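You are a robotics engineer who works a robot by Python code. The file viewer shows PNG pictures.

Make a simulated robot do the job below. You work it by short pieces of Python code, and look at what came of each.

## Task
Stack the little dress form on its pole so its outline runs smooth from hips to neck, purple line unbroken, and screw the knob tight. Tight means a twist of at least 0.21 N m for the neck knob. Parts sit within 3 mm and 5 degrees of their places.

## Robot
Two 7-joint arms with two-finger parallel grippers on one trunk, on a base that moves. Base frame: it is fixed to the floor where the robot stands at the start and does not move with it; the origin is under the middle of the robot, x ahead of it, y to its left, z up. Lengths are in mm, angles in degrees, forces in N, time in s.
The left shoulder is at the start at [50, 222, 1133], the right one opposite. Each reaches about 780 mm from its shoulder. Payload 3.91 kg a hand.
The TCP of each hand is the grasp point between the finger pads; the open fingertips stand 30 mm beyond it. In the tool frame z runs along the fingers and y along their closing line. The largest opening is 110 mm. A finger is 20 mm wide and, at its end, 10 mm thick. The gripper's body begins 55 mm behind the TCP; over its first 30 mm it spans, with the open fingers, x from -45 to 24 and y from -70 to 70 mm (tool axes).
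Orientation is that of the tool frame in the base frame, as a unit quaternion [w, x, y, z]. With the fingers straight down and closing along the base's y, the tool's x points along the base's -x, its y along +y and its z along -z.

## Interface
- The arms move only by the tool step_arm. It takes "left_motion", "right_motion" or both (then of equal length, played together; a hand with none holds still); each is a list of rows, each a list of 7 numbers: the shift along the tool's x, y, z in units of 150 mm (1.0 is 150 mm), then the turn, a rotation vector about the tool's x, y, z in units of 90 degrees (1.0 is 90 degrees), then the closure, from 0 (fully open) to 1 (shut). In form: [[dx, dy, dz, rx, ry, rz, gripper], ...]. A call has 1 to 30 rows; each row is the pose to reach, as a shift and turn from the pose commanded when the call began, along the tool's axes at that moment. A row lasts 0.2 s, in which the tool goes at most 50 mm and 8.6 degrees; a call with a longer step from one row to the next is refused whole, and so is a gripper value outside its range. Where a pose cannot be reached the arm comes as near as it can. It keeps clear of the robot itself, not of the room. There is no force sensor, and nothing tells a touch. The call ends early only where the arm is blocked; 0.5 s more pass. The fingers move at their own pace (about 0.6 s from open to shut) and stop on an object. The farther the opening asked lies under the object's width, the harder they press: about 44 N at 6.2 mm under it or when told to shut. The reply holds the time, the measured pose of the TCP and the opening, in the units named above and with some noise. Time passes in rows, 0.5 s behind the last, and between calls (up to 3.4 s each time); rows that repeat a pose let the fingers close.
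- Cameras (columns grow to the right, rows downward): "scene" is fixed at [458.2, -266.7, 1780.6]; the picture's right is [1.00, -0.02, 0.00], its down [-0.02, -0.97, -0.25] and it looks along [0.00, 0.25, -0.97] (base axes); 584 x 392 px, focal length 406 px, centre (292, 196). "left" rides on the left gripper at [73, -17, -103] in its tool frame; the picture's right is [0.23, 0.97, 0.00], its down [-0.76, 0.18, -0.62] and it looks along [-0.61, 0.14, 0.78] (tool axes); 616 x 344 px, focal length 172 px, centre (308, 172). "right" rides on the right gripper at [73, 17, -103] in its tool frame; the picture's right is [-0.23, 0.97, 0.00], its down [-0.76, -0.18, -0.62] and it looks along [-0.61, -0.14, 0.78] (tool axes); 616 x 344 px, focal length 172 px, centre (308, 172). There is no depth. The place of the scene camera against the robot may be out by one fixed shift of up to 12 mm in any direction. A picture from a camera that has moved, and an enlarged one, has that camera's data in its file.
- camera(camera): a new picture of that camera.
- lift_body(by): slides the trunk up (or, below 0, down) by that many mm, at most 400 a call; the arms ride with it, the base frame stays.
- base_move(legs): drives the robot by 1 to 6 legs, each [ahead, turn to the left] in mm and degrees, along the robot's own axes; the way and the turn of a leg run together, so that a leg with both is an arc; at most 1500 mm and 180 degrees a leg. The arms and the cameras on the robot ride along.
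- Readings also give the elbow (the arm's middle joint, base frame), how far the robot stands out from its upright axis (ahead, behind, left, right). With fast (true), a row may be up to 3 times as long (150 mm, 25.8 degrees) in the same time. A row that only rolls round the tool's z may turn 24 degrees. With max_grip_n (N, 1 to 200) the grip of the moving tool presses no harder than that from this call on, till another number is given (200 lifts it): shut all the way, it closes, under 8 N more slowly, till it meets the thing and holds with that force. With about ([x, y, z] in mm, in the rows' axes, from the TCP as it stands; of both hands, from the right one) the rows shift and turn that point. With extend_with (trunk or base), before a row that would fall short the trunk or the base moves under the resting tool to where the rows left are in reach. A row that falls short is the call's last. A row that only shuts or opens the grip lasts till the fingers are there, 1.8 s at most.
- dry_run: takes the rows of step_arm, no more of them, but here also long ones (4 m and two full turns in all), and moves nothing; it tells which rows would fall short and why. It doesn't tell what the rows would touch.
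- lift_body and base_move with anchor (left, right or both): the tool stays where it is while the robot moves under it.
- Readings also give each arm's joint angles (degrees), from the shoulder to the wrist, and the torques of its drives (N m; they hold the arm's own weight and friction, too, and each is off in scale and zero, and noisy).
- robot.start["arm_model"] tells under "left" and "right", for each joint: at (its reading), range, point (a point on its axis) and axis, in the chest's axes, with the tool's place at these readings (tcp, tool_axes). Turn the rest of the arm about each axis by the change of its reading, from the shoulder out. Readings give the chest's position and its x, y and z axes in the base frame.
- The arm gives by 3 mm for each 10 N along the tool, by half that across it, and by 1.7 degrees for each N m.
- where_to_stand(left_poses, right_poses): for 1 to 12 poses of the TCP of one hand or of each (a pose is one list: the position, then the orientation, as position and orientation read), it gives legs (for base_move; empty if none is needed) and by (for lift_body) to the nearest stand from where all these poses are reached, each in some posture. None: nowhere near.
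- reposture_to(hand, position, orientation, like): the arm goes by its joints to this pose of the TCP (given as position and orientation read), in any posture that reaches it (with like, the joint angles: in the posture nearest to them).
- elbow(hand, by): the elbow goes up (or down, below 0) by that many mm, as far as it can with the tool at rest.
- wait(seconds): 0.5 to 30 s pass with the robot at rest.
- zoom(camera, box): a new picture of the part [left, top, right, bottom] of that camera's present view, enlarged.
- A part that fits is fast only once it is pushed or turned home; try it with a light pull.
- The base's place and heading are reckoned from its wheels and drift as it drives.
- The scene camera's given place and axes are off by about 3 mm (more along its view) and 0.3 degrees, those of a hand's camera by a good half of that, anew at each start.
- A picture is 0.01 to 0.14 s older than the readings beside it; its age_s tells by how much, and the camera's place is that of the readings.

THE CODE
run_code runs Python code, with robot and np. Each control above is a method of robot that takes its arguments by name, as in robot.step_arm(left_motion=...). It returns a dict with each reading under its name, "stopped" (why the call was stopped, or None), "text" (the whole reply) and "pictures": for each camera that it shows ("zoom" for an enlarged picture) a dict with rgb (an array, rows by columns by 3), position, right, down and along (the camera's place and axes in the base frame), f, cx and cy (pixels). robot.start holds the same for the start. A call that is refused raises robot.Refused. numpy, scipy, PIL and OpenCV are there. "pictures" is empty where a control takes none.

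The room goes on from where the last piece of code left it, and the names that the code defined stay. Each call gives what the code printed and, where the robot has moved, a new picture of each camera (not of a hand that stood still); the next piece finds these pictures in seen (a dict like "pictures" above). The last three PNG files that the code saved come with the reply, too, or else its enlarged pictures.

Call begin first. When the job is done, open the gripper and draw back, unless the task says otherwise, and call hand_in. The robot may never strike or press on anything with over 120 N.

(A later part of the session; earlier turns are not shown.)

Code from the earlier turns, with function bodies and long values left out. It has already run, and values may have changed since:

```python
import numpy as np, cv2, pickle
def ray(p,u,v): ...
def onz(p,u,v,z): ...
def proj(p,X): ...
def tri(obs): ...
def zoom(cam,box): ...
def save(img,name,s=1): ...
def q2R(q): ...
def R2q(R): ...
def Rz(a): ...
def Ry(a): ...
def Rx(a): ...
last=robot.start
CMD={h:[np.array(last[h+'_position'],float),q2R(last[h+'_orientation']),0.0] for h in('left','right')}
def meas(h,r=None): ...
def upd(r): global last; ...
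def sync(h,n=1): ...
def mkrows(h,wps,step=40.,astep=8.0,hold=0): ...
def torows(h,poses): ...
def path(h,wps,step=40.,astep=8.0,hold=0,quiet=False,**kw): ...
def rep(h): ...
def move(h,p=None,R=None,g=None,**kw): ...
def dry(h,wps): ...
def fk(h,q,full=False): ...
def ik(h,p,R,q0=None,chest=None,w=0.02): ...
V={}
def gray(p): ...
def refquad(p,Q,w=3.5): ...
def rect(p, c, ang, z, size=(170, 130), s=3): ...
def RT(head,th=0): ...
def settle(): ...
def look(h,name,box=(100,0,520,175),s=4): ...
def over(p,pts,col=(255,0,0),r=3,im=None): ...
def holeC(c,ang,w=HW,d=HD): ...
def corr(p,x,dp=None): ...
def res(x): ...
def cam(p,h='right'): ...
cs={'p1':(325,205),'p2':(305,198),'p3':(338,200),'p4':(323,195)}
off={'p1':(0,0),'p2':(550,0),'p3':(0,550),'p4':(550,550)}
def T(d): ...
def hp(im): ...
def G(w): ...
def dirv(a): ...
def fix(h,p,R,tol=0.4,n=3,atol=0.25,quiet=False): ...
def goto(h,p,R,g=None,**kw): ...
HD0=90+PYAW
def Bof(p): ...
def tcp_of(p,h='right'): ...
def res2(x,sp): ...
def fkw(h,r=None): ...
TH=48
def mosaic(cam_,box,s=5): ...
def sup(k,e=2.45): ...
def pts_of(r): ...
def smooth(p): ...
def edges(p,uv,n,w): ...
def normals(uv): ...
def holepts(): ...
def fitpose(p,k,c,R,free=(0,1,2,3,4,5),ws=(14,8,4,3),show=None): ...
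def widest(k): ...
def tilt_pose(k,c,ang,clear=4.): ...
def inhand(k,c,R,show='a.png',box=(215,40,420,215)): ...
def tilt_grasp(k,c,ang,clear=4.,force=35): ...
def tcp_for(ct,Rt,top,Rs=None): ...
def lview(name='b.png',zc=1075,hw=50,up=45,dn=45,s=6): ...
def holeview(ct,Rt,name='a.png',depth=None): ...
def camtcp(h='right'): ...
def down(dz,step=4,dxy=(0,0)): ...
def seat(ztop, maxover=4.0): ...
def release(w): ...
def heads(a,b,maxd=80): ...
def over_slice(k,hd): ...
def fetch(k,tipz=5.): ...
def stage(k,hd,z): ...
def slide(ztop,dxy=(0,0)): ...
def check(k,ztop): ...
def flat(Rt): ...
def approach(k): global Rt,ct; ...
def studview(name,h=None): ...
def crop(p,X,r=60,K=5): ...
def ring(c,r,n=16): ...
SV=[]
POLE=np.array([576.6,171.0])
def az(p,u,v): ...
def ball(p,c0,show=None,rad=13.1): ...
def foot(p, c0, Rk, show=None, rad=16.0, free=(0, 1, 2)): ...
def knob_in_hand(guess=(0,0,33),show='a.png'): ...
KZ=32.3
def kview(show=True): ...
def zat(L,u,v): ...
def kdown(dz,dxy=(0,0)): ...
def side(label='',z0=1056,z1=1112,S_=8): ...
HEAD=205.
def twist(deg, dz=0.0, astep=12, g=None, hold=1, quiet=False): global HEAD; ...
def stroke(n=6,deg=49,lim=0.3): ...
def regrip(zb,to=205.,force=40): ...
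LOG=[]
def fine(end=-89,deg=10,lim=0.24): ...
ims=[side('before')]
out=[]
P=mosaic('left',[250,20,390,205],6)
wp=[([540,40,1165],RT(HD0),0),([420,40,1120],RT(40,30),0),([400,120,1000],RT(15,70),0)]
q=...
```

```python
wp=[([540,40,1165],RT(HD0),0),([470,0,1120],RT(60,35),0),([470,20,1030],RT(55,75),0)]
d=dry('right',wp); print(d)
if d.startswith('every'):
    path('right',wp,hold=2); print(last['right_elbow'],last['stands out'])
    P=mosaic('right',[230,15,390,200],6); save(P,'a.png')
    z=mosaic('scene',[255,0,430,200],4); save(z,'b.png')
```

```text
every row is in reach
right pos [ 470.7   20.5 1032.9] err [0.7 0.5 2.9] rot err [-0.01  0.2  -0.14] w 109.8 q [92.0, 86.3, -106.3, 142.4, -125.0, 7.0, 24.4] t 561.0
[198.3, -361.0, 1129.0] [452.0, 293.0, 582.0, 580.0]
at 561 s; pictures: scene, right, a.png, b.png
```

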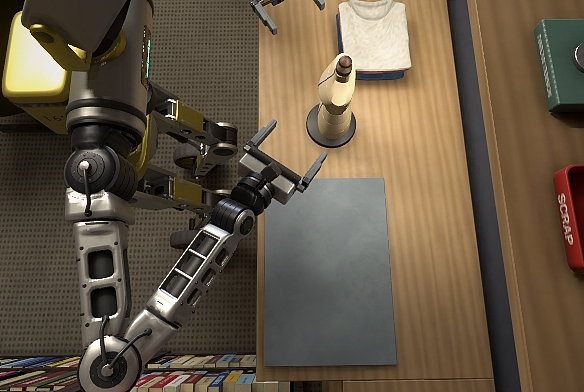

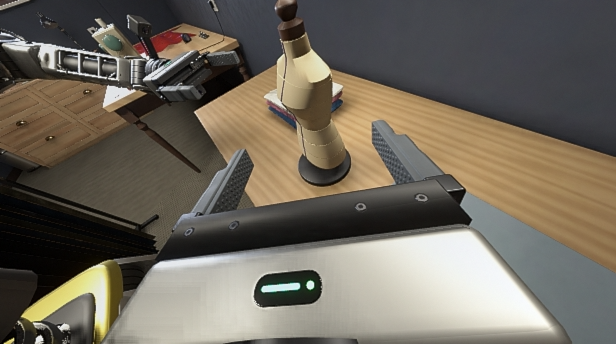

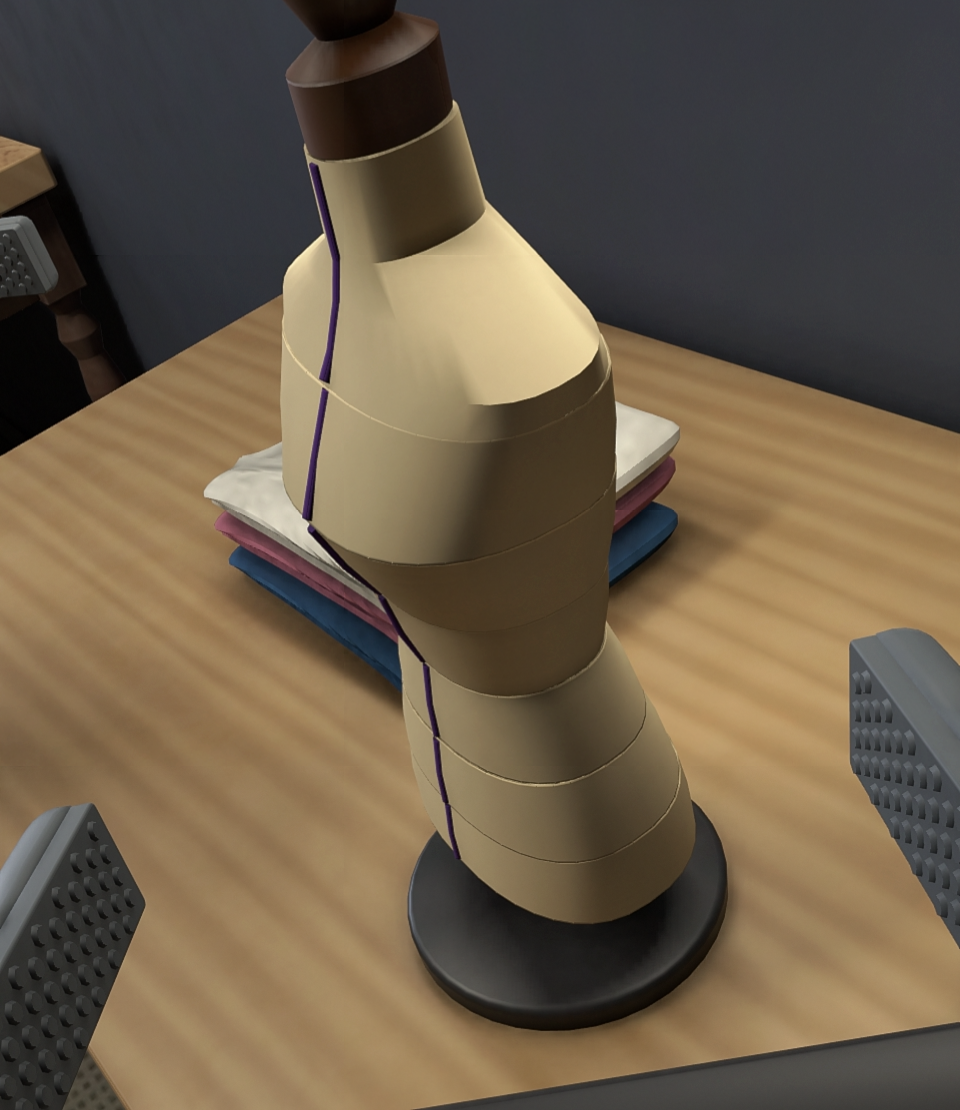

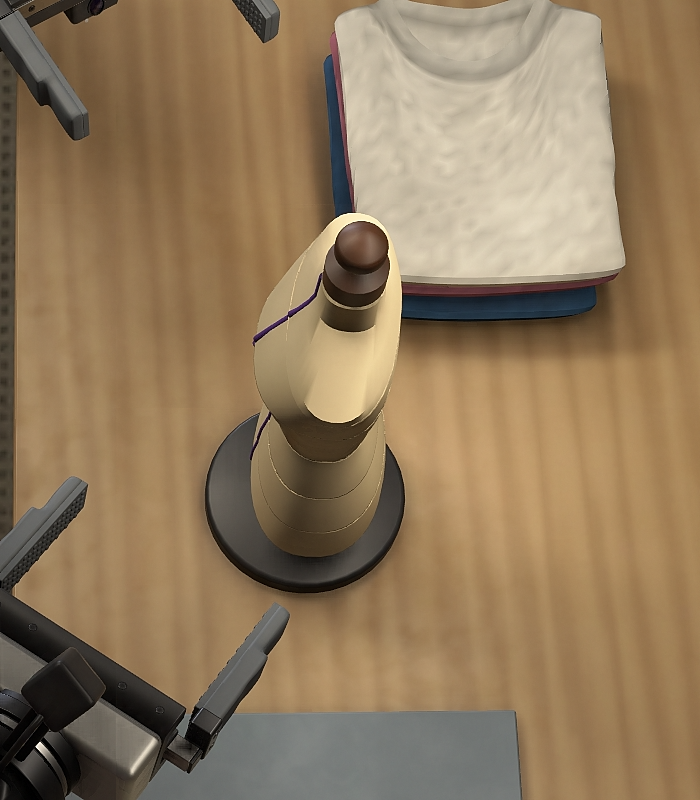

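```python
PR=P; PL=mosaic('left',[250,20,390,205],6)
pts={'neck top':((443,302),(314,166)),'N bottom':((438,481),(326,379)),'F bottom':((458,605),(308,517)),'E top':((458,616),(311,529)),'D top':((398,688),(381,598)),'B top':((364,755),(426,666)),'A top':((354,835),(436,741)),'C bottom':((336,963),(458,856))}
for n,(a,b) in pts.items():
    X,res_=tri([(PL,*a),(cam(PR),*b)]); d=X[:2]-POLE
    print(n,X,'angle %.1f'%(np.degrees(np.arctan2(d[1],d[0]))%360),'side offset %.1f'%(d@dirv(HD0)[:2]))
move('right',[450,-20,1100],RT(65,45),0,hold=1)
move('left',CMD['left'][0]+[-15,70,60],hold=1)
settle(); print(last['stands out'])
```

```text
neck top [ 560.11  173.7  1063.27] angle 170.7 side offset 1.3
N bottom [ 548.24  175.55 1024.24] angle 170.9 side offset 2.2
F bottom [532.13 177.49 996.41] angle 171.7 side offset 2.8
E top [531.44 177.01 993.43] angle 172.4 side offset 2.3
D top [543.22 175.76 965.32] angle 171.9 side offset 2.0
B top [548.96 173.51 938.21] angle 174.8 side offset 0.2
A top [544.56 174.59 909.84] angle 173.6 side offset 1.0
C bottom [538.06 175.19 856.92] angle 173.8 side offset 1.0
right pos [ 450.1  -21.3 1102.6] err [ 0.1 -1.3  2.6] rot err [-0.07  0.22 -0.03] w 109.8 q [116.4, 81.8, -94.0, 132.8, -62.6, 59.5, -12.6] t 562.5
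left pos [ 461.5  419.  1084.8] err [ 0.3   4.69 -0.2 ] rot err [ 0.03 -0.11  0.02] w 109.9 q [109.9, 104.2, -118.4, 125.4, -3.3, 38.3, -97.7] t 563.7
[437.0, 293.0, 577.0, 577.0]
at 564 s; pictures: scene, right, left, 1335_zoom.png, 1336_zoom.png, 1337_zoom.png
```

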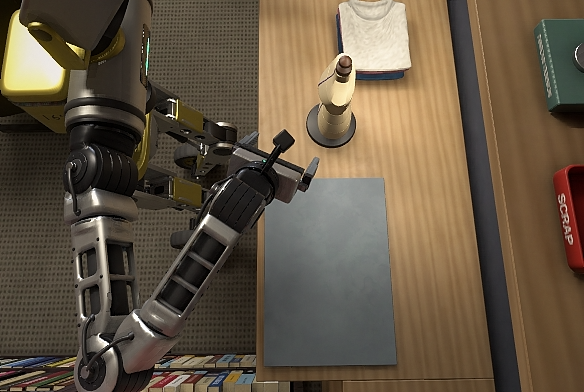

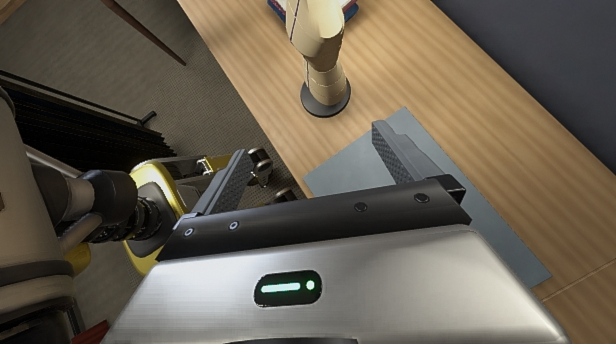

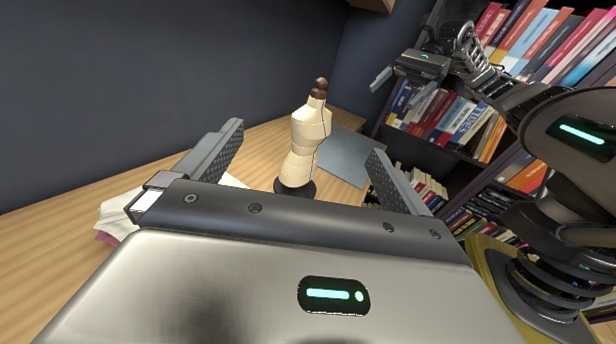

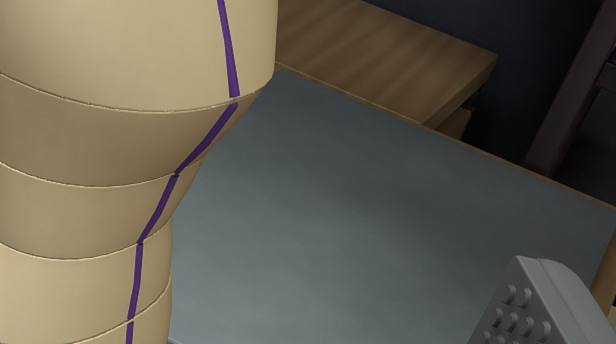

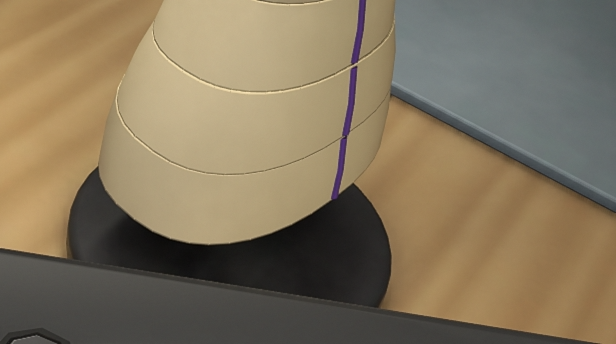

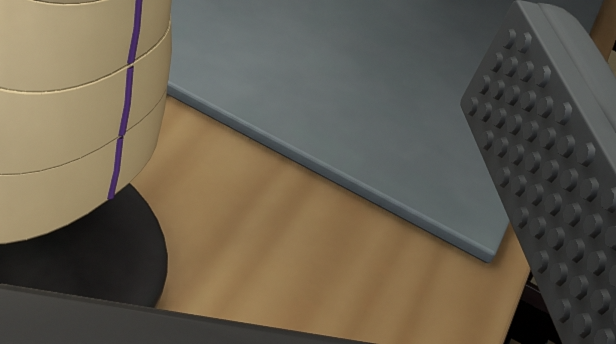

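```python
path('right',[([480,20,1175],RT(HD0,TH),0),([560,190,1175],RT(HD0,TH),0)],hold=2)
P=mosaic('right',[230,100,400,215],6); V['top']=P
ims=[]
for z0 in (1024,1029):
    c_,R_=fitpose(cam(P),'F',[POLE[0],POLE[1],z0],Rz(172.5),free=(0,1,2,5),ws=(8,5,3),show='a.png')
save(rect(cam(P),POLE,175.3,1027,size=(150,110),s=6),'b.png')
```

```text
right pos [ 562.5  191.5 1174.5] err [ 2.5  1.5 -0.5] rot err [ 0.02  0.11 -0.13] w 109.8 q [113.4, 29.4, -91.5, 89.3, -49.1, 56.2, -27.4] t 566.5
F top centre [ 576.52  171.19 1025.11] ang 171.33 axis lean x,y deg [0. 0.] inl 32/114 med 0.51
F top centre [ 576.52  171.17 1024.91] ang 171.24 axis lean x,y deg [0. 0.] inl 31/114 med 0.48
at 566 s; pictures: scene, right, left, a.png, b.png
```

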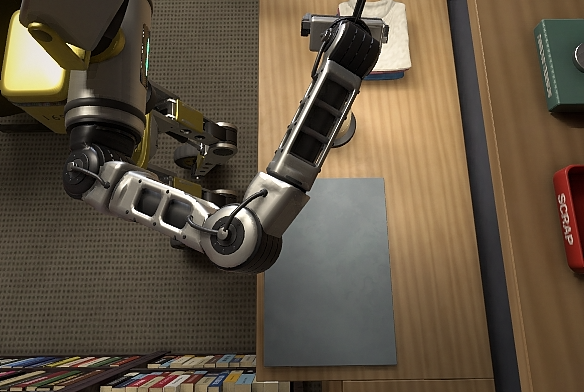

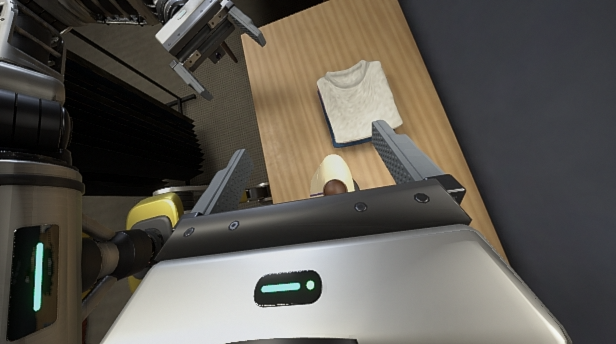

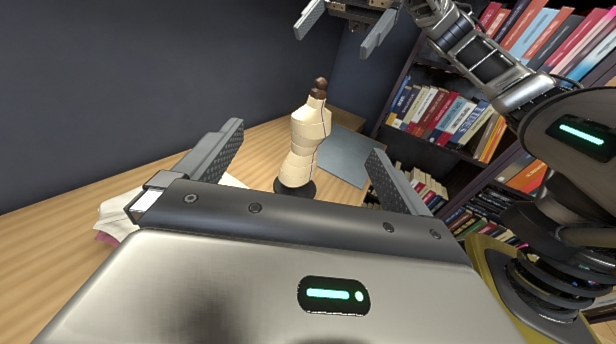

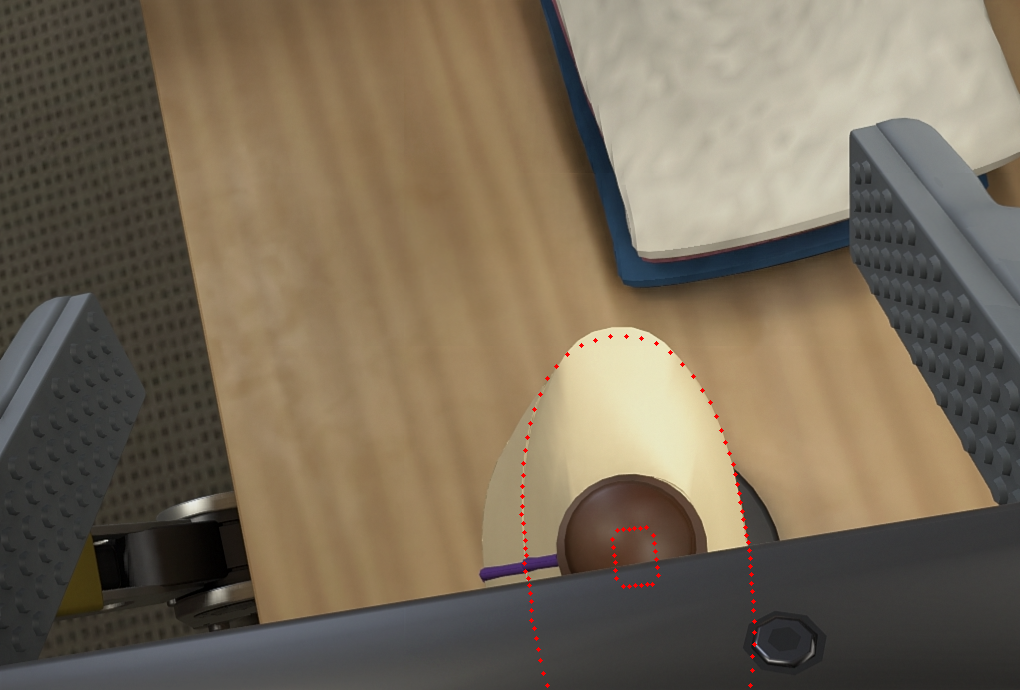

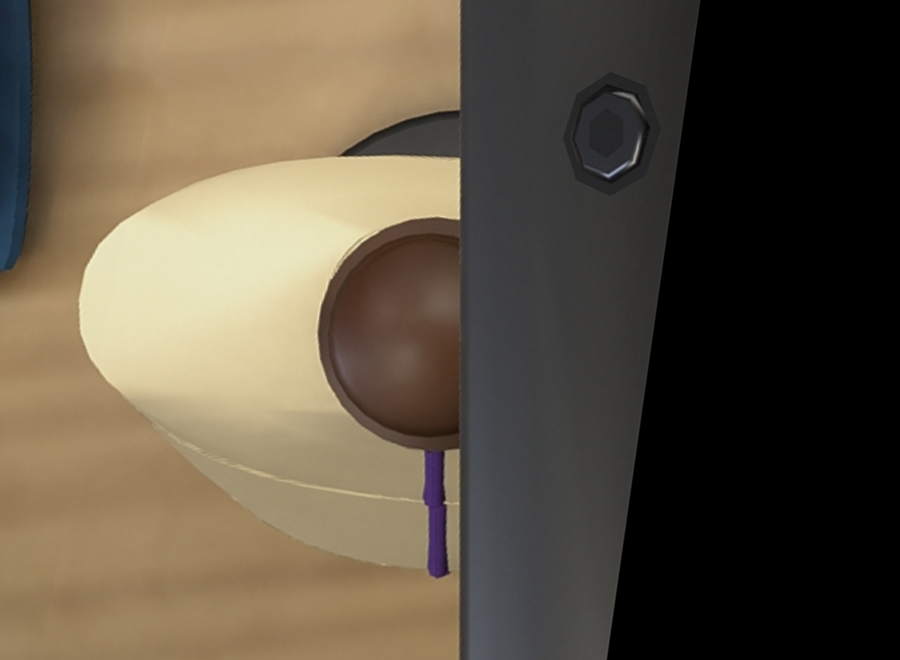

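```python
def edge_dir(p,a,b,z):
    A,B=onz(p,*a,z),onz(p,*b,z); d=B-A; return round((np.degrees(np.arctan2(d[1],d[0]))+45)%90-45,2),round(np.linalg.norm(d),2)
print(edge_dir(SV[1],(140,211),(497,66),1062.5),edge_dir(SV[2],(59,115),(446,90),1062.5))
for n,pp in {'p2':[(732,464),(989,433),(688,135)],'p3':[(192,996),(416,967),(400,652)],'p4':[(726,1004),(971,979),(940,648),(694,677)],'p1':[(184,470),(407,435),(380,139),(155,175)]}.items():
    q=[(cs[n][0]-55+(u-off[n][0])/5,cs[n][1]-55+(v-off[n][1])/5) for u,v in pp]
    print(n,[edge_dir(cam(V[n]),q[i],q[(i+1)%len(q)],1062.5) for i in range(len(q))])
move('right',[560,120,1175],RT(HD0,TH),0,hold=2)
P=mosaic('right',[270,70,400,200],6); V['top2']=P
c_,R_=fitpose(cam(P),'F',[POLE[0],POLE[1],1025],Rz(171.5),free=(0,1,2,5),ws=(8,5,3),show='a.png')
im=rect(cam(P),POLE,175.3,1025,size=(150,110),s=6); save(im,'b.png')
```

```text
(np.float64(-4.08), np.float64(13.71)) (np.float64(-4.24), np.float64(13.73))
p2 [(np.float64(-4.78), np.float64(9.95)), (np.float64(31.13), np.float64(17.23)), (np.float64(-4.12), np.float64(13.96))]
p3 [(np.float64(-3.98), np.float64(9.89)), (np.float64(-4.54), np.float64(13.84)), (np.float64(-39.9), np.float64(17.09))]
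p4 [(np.float64(-5.01), np.float64(9.83)), (np.float64(-4.5), np.float64(13.67)), (np.float64(-4.68), np.float64(9.99)), (np.float64(-3.81), np.float64(13.62))]
p1 [(np.float64(-4.03), np.float64(9.81)), (np.float64(-4.45), np.float64(13.86)), (np.float64(-4.39), np.float64(10.01)), (np.float64(-3.65), np.float64(13.92))]
right pos [ 561.7  121.8 1175.6] err [1.7 1.8 0.6] rot err [ 0.05 -0.01 -0.27] w 109.8 q [112.1, 40.4, -89.3, 93.5, -47.7, 61.7, -32.3] t 567.4
F top centre [ 576.01  171.63 1025.04] ang 170.90 axis lean x,y deg [0. 0.] inl 63/114 med 0.50
at 567 s; pictures: scene, right, left, a.png, b.png
```

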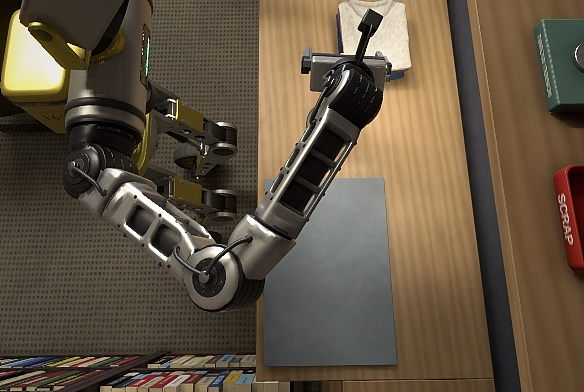

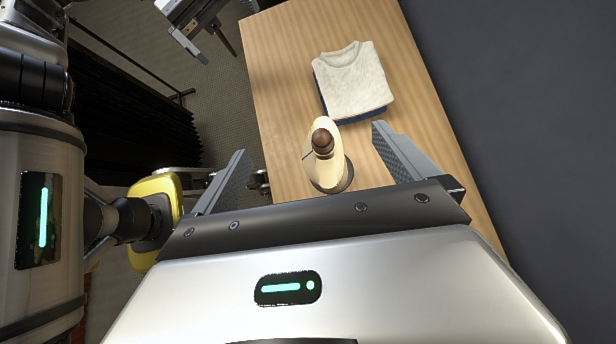

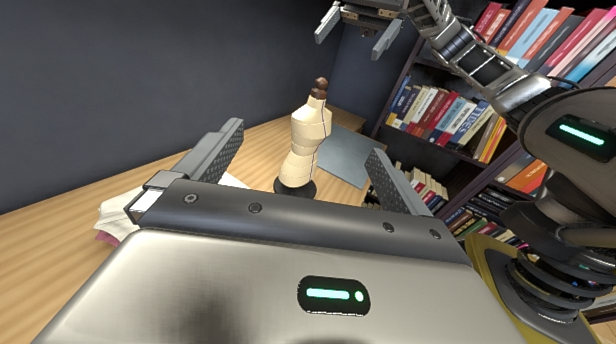

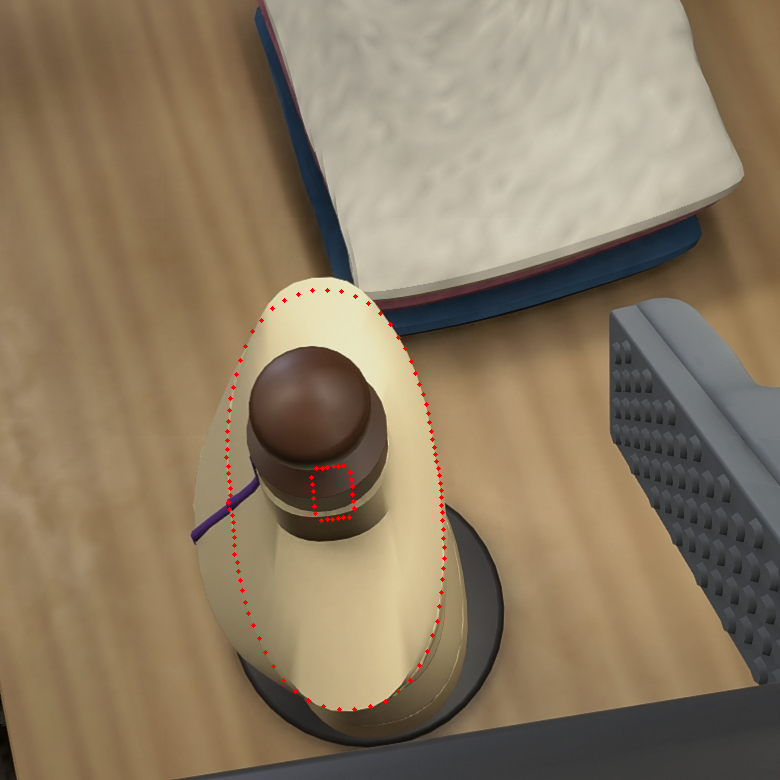

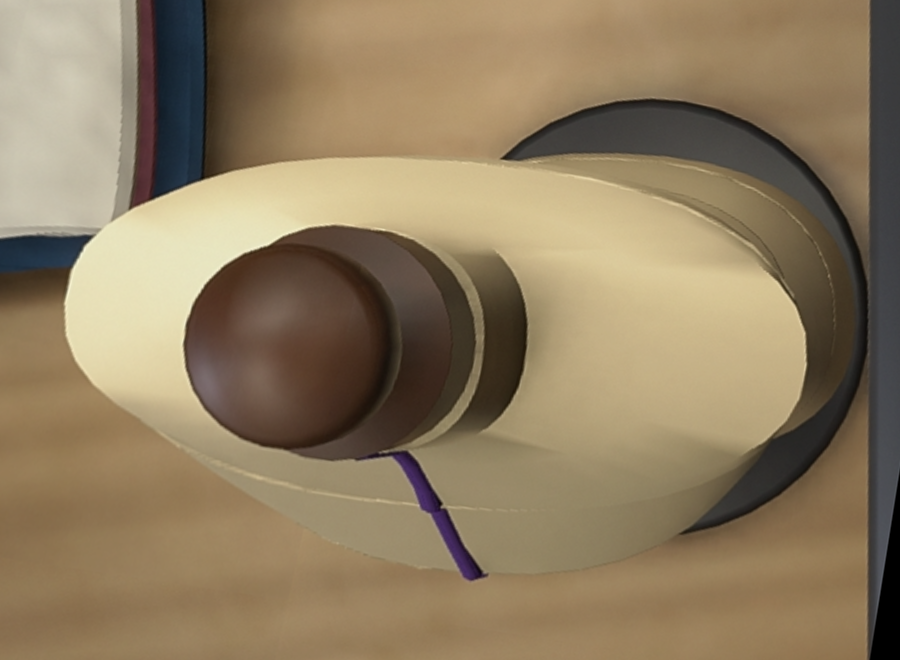

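```python
path('right',[([470,20,1170],RT(HD0,TH),G(95)),([443,40,1000],RT(HD0,TH),None),([443,90,885],RT(HD0,TH),None)],hold=2)
V['sC2']=mosaic('right',[200,20,480,215],5)
save(np.hstack([V['sC']['rgb'][:700,700:1200],V['sC2']['rgb'][:700,700:1400]]),'a.png',1.4)
```

```text
right pos [441.7  90.8 886.9] err [-1.3  0.8  1.9] rot err [ 0.05 -0.01 -0.27] w 95.2 q [87.2, 56.7, -113.9, 125.5, -84.5, 24.1, -29.0] t 570.5
at 570 s; pictures: scene, right, left, a.png
```

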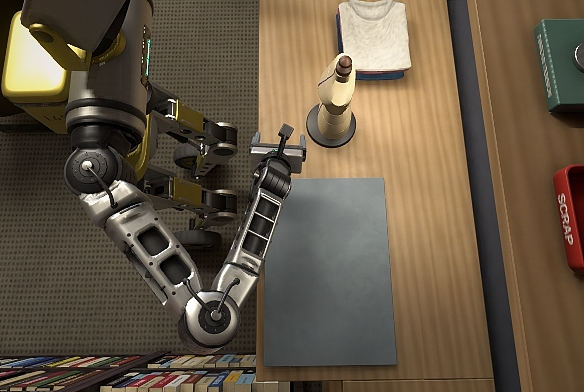

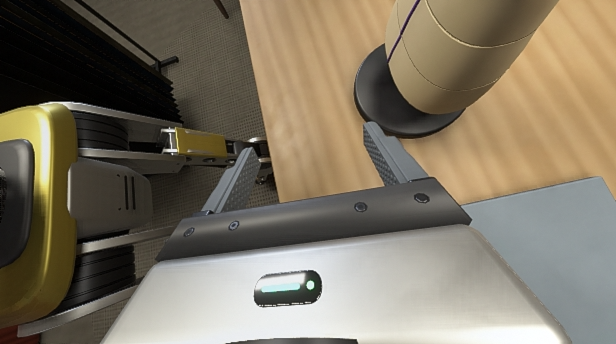

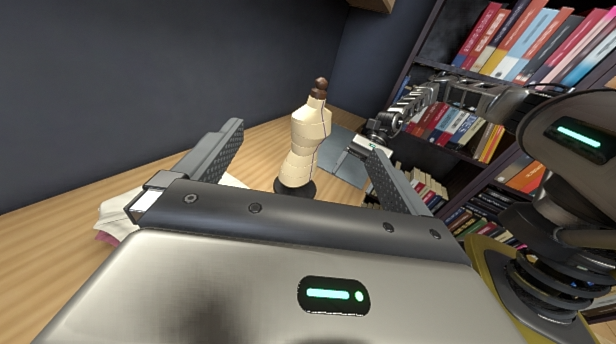

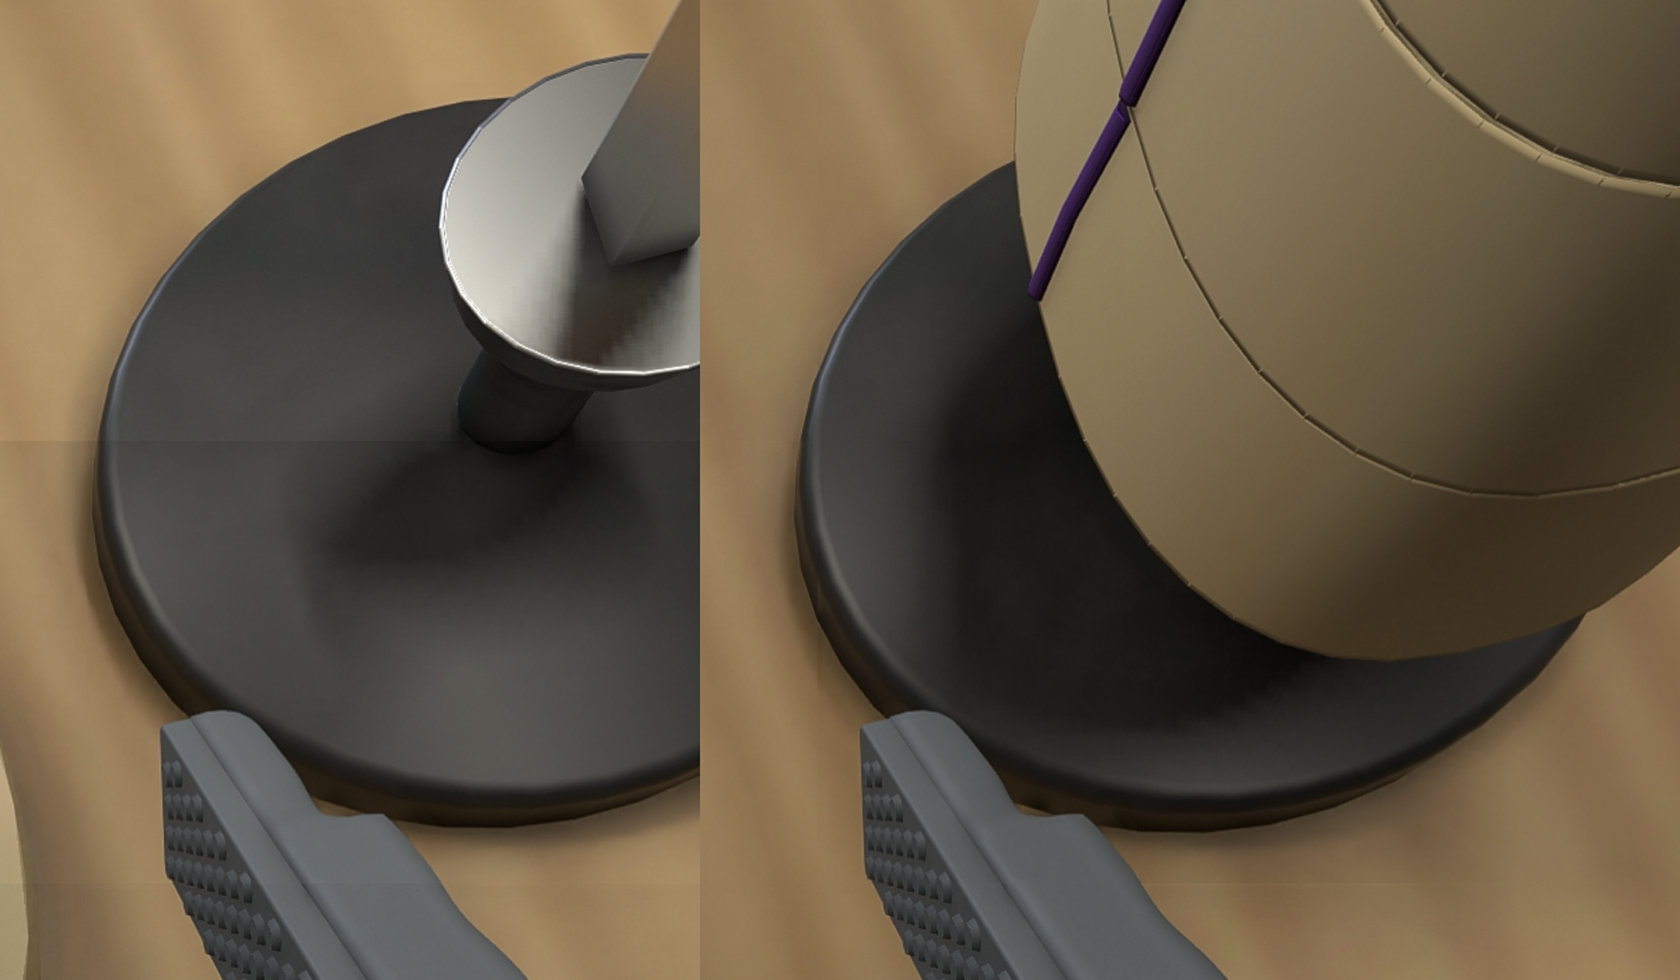

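```python
def rimres(P,a0,a1,z,r0):
    p=cam(P); a=np.radians(np.arange(a0,a1,.25)); r=np.full(len(a),r0)
    for w in (14,6,3):
        X=np.r_[POLE,z]+np.stack([r*np.cos(a),r*np.sin(a),0*a],1); uv=proj(p,X)
        n=proj(p,X+np.stack([np.cos(a),np.sin(a),0*a],1))-uv; sc=np.linalg.norm(n,axis=1); n/=sc[:,None]
        o,ok=edges(p,uv,n,w); rr=r+o/sc; r=np.polyval(np.polyfit(a-a.mean(),rr,3),a-a.mean())
    return np.degrees(a),rr-r,r.mean()
img=np.full((500,1400,3),255,np.uint8)
for j,(a0,a1,z) in enumerate(((125,185,810),(250,285,801))):
  for n,col in (('sC',(255,0,0)),('sC2',(0,0,255))):
    a,e,rm=rimres(V[n],a0,a1,z,60.)
    best=max(((abs(np.sum(e*np.exp(-1j*N*np.radians(a))))/len(a),N) for N in (24,28,32,36,40,48,64)))
    N=best[1]; ph=-np.degrees(np.angle(np.sum(e*np.exp(-1j*N*np.radians(a)))))/N
    print(n,(a0,a1),'r',round(rm,2),'N',N,'amp %.3f'%(2*best[0]),'corner at %.2f (mod %.2f)'%(ph%(360/N),360/N))
    cv2.polylines(img,[np.stack([(a-a0)*22+20,125+250*j-e*400],1).astype(np.int32)],False,col,1)
save(img,'a.png')
```

```text
sC (125, 185) r 64.01 N 28 amp 0.129 corner at 2.44 (mod 12.86)
sC2 (125, 185) r 63.27 N 24 amp 0.096 corner at 6.88 (mod 15.00)
sC (250, 285) r 58.88 N 32 amp 0.063 corner at 1.50 (mod 11.25)
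sC2 (250, 285) r 59.49 N 36 amp 0.040 corner at 1.33 (mod 10.00)
at 570 s; pictures: a.png
```

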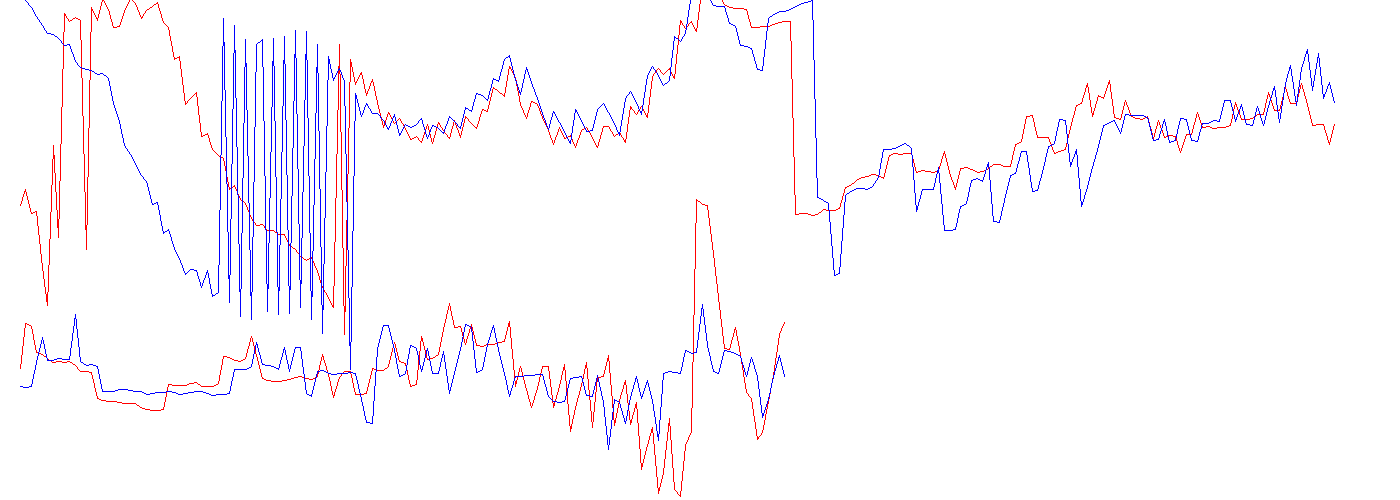

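```python
path('right',[([443,40,1000],RT(HD0,TH),None),([470,20,1165],RT(HD0,TH),None),([540,100,1165],RT(81),G(56)),([575.0,170.6,1160],RT(81),None)],quiet=True)
move('left',CMD['left'][0]-[-15,70,60],hold=1,quiet=True)
HEAD=81.
move('right',[575.0,170.6,1110],step=10,hold=2)
k=knob_in_hand((0,0,45.3),show=None)
assert np.linalg.norm(k[:2])<2.5
move('right',[575.0,170.6,1082],step=6,hold=2)
def nyaw(a0,show='a.png'):
    P=mosaic('right',[250,45,360,190],6); V['ny']=P
    c_,R_=fitpose(cam(P),'F',[POLE[0],POLE[1],1024.],Rz(a0),free=(0,1,5),ws=(10,6,3),show=show)
    return np.degrees(np.arctan2(R_[1,0],R_[0,0]))
y0=nyaw(171); V['ny0']=V['ny']
LL0=mosaic('left',[250,20,390,205],6); save(LL0,'b.png')
```

```text
right pos [ 574.8  169.9 1113.1] err [-0.2 -0.7  3.1] rot err [-0.01 -0.16 -0.41] w 55.3 q [118.6, 5.4, -102.6, 67.2, -60.2, 92.8, -20.5] t 577.1
foot in hand [ 0.86  0.99 48.27] world [ 575.39  170.93 1065.3 ] inl 83 87
right pos [ 574.1  171.1 1083.3] err [-0.9  0.5  1.3] rot err [-0.01 -0.16 -0.41] w 55.3 q [116.3, 6.2, -103.7, 70.4, -62.0, 89.4, -19.0] t 578.6
F top centre [ 576.64  172.11 1024.  ] ang 171.41 axis lean x,y deg [0. 0.] inl 44/114 med 0.92
at 579 s; pictures: scene, right, left, a.png, b.png
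```

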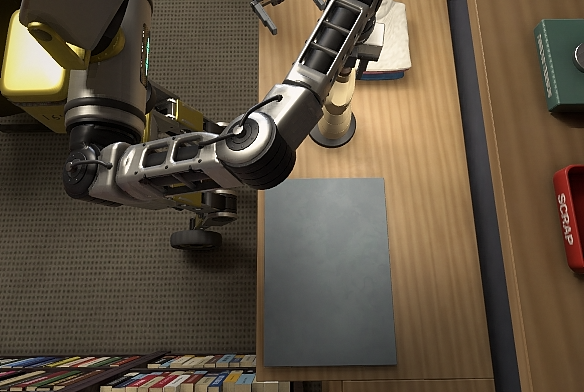

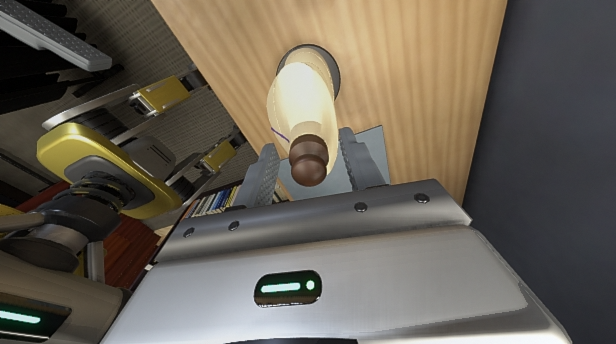

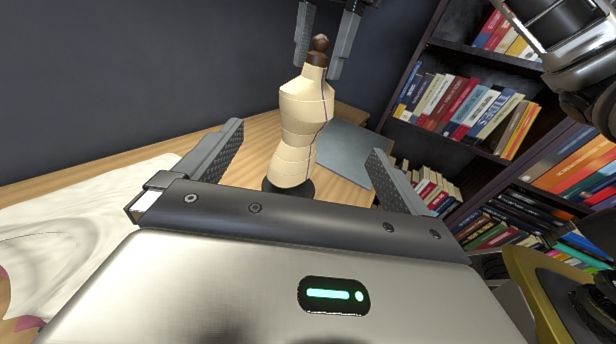

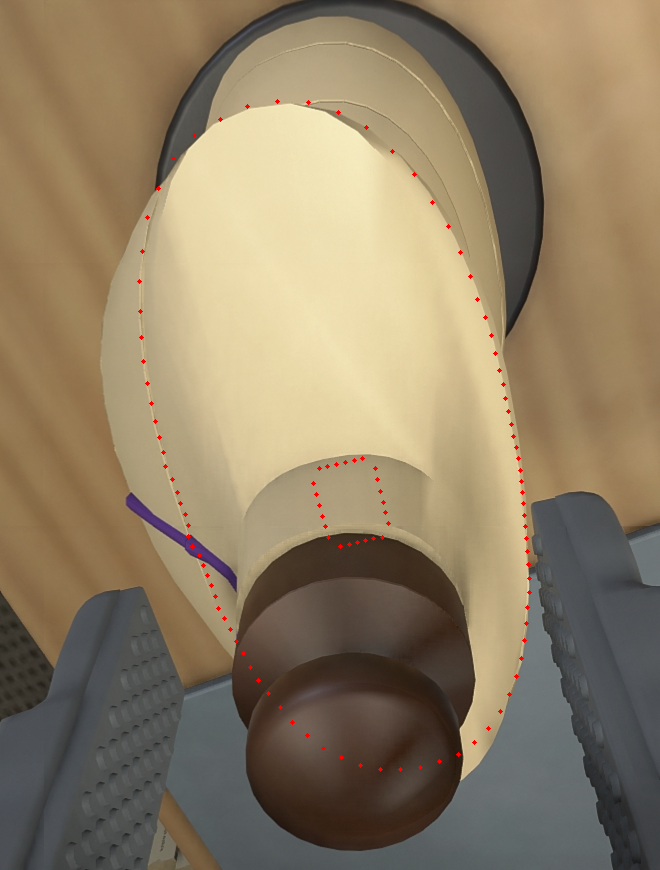

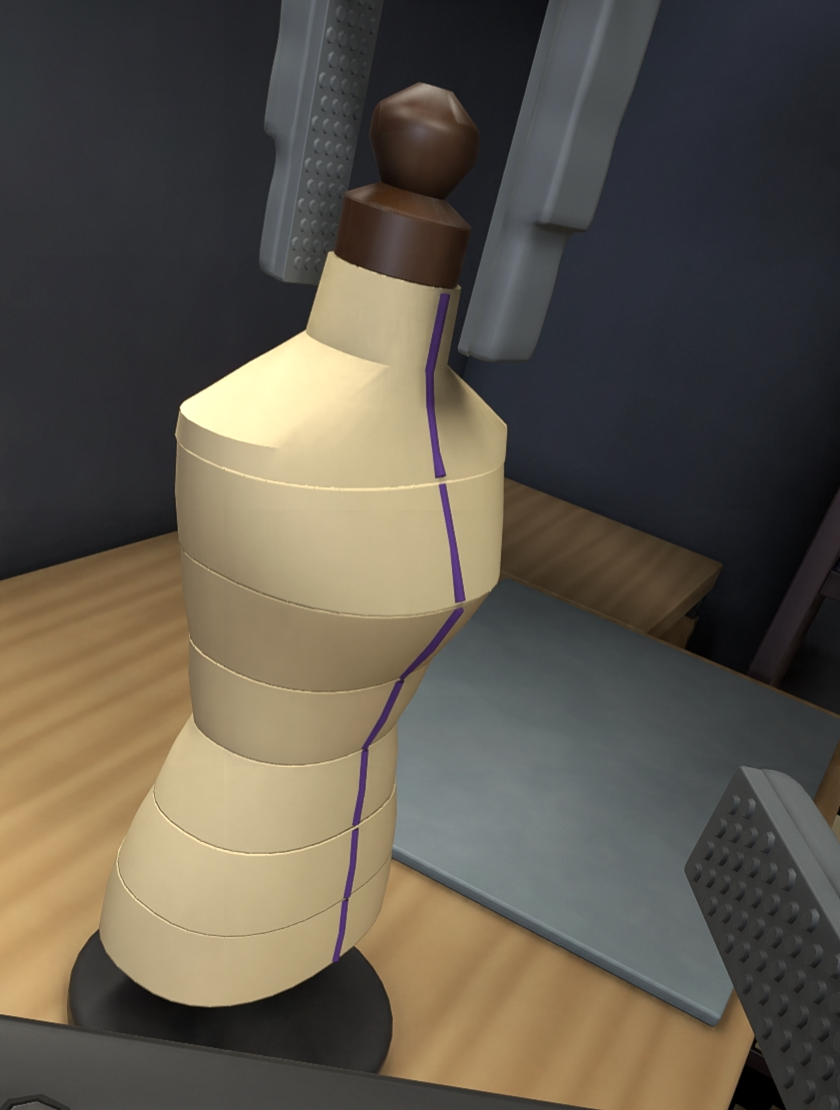

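```python
move('right',CMD['right'][0]+[1.0,0.5,0],hold=1,quiet=True)
move('right',g=1.0,hold=5,max_grip_n=44)
y=nyaw(y0,None)
for i in range(5):
    t=twist(-1.5,hold=2); y=nyaw(y+1,'a.png')
    if y>174.7 or abs(t-0.08)>0.75: break
LL1=mosaic('left',[250,20,390,205],6); save(np.hstack([LL0['rgb'][:,50:560],LL1['rgb'][:,50:560]]),'b.png')
```

```text
right pos [ 578.   171.1 1083.2] err [2.  0.  1.2] rot err [ 0.16 -0.01  0.08] w 32.2 q [116.1, 5.9, -103.7, 69.8, -62.0, 89.6, -19.6] t 581.0
F top centre [ 577.76  172.33 1024.  ] ang 171.12 axis lean x,y deg [0. 0.] inl 39/114 med 0.89
head 82 lag -0.61 read [ 578.   171.1 1050.9] j7 -20.5 w 32.2 tq [12.96, 1.83, 5.28, -2.02, -0.09, 0.11, -0.17]
F top centre [ 577.    171.24 1024.  ] ang 171.92 axis lean x,y deg [0. 0.] inl 47/114 med 0.64
head 84 lag -0.32 read [ 577.9  171.1 1050.9] j7 -22.1 w 32.2 tq [14.61, 2.12, 5.7, -2.43, -0.13, 0.02, -0.08]
F top centre [ 575.69  171.82 1024.  ] ang 173.81 axis lean x,y deg [0. 0.] inl 48/114 med 0.59
head 86 lag -0.77 read [ 577.9  171.1 1050.9] j7 -23.1 w 32.2 tq [15.51, 2.2, 6.6, -2.74, -0.28, 0.02, -0.19]
F top centre [ 576.45  171.55 1024.  ] ang 174.56 axis lean x,y deg [0. 0.] inl 45/114 med 0.73
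head 87 lag -0.81 read [ 578.1  170.8 1050.9] j7 -24.6 w 32.2 tq [16.24, 2.11, 6.85, -2.73, -0.2, -0.14, -0.26]
F top centre [ 576.68  170.56 1024.  ] ang 176.04 axis lean x,y deg [0. 0.] inl 44/114 med 0.80
at 584 s; pictures: scene, right, a.png, b.png
```

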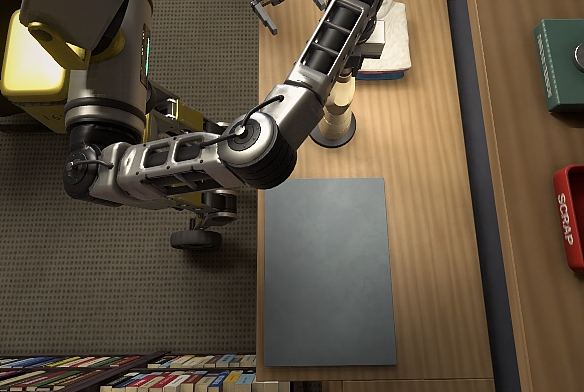

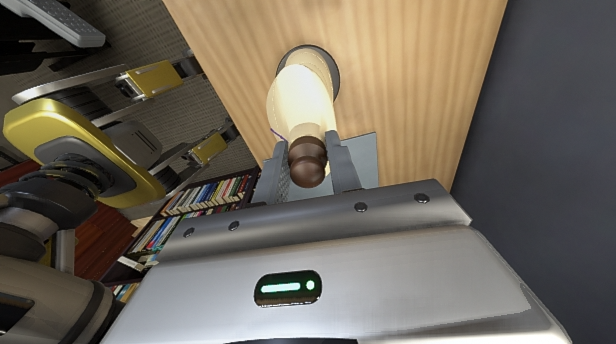

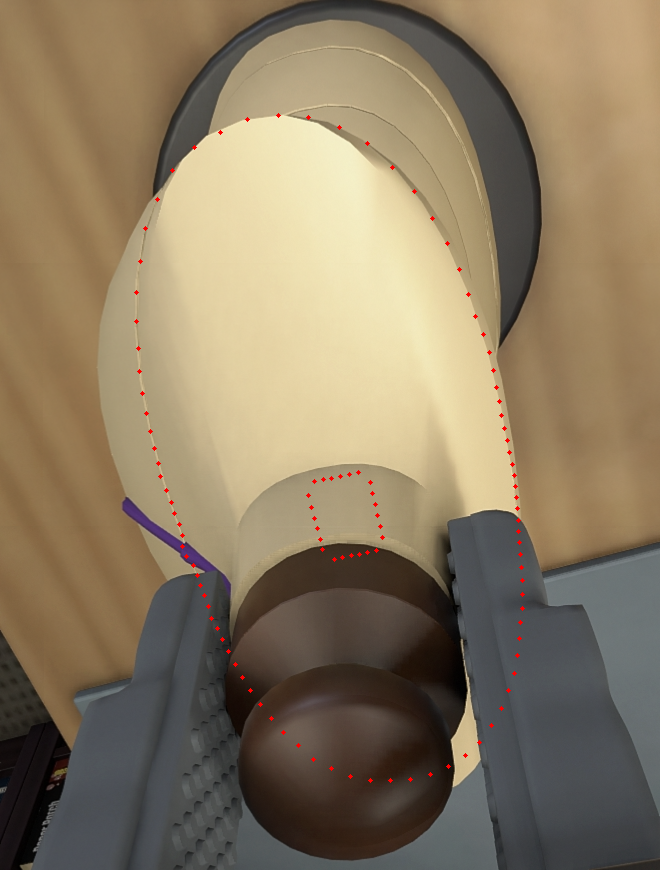

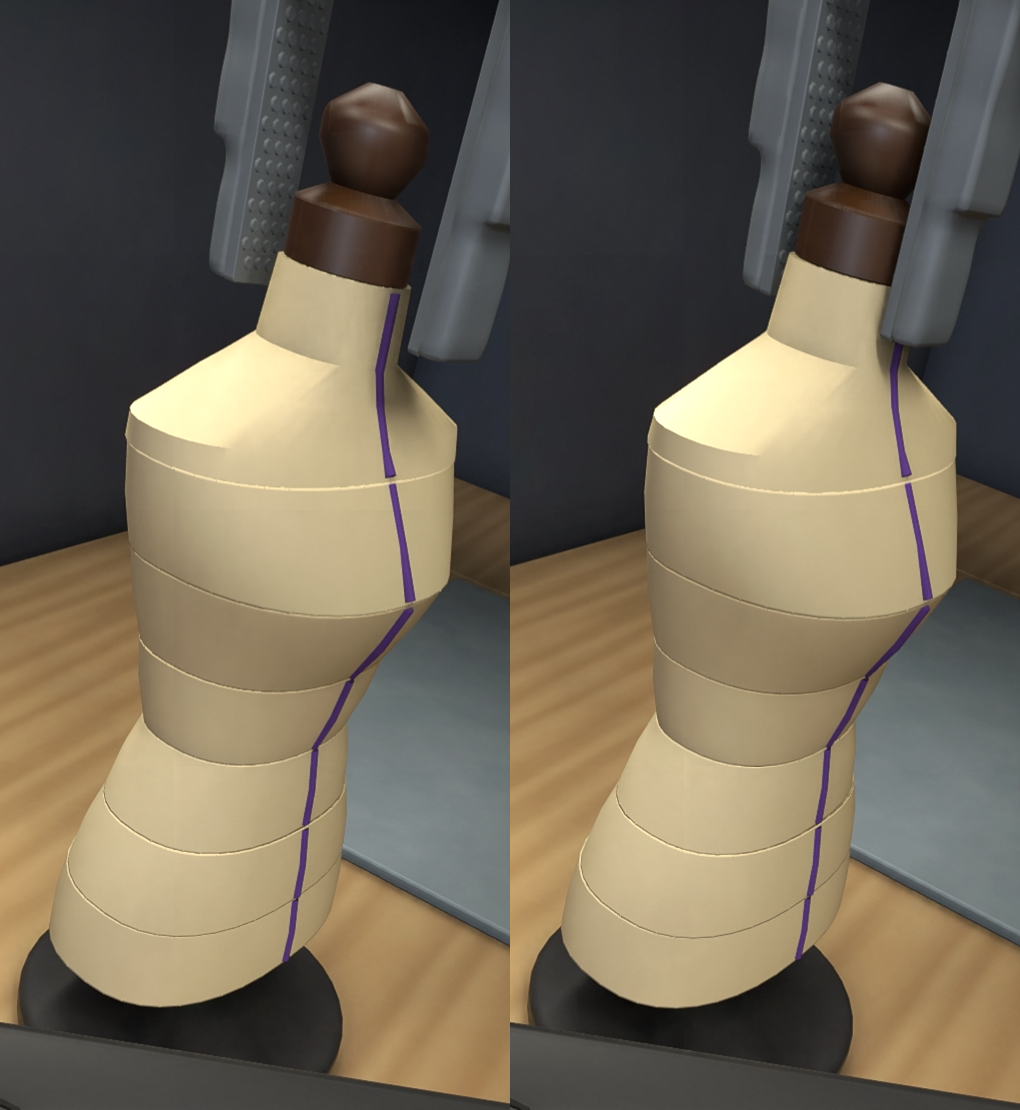

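```python
move('right',g=G(56),hold=3,quiet=True)
y=nyaw(175.5,None)
move('right',[575.3,170.7,1064.3+KZ],step=5,hold=2,quiet=True)
k=knob_in_hand((0,0,33.5),show=None)
imsB=[side('eased?')]
assert np.linalg.norm(k[:2])<1.8 and 31.5<k[2]<35.5
move('right',g=1.0,hold=5,max_grip_n=40)
out=[]
for i in range(12):
    t=twist(5,0.0,quiet=True); out.append(t)
    if i in(0,1,2): nyaw(175.5-3*(i+1)/2,None)
    if (len(out)>=3 and np.mean(out[-3:])>0.48) or t>0.56: break
print(HEAD,out)
imsB.append(side('retight')); save(np.hstack(imsB),'a.png',1.5)
```

```text
F top centre [ 576.97  171.28 1024.  ] ang 176.25 axis lean x,y deg [0. 0.] inl 51/114 med 0.72
foot in hand [-0.16  1.16 35.09] world [ 577.39  170.27 1063.87] inl 77 87
right pos [ 577.1  172.  1100.5] err [1.8 1.3 3.9] rot err [ 0.    0.   -0.16] w 30.3 q [116.9, 5.8, -102.0, 68.4, -62.0, 92.0, -25.7] t 589.0
F top centre [ 577.37  172.05 1024.  ] ang 175.71 axis lean x,y deg [0. 0.] inl 50/114 med 0.62
F top centre [ 577.14  172.64 1024.  ] ang 175.31 axis lean x,y deg [0. 0.] inl 44/114 med 0.78
77.0 [0.47, 0.6]
at 590 s; pictures: scene, right, a.png
```

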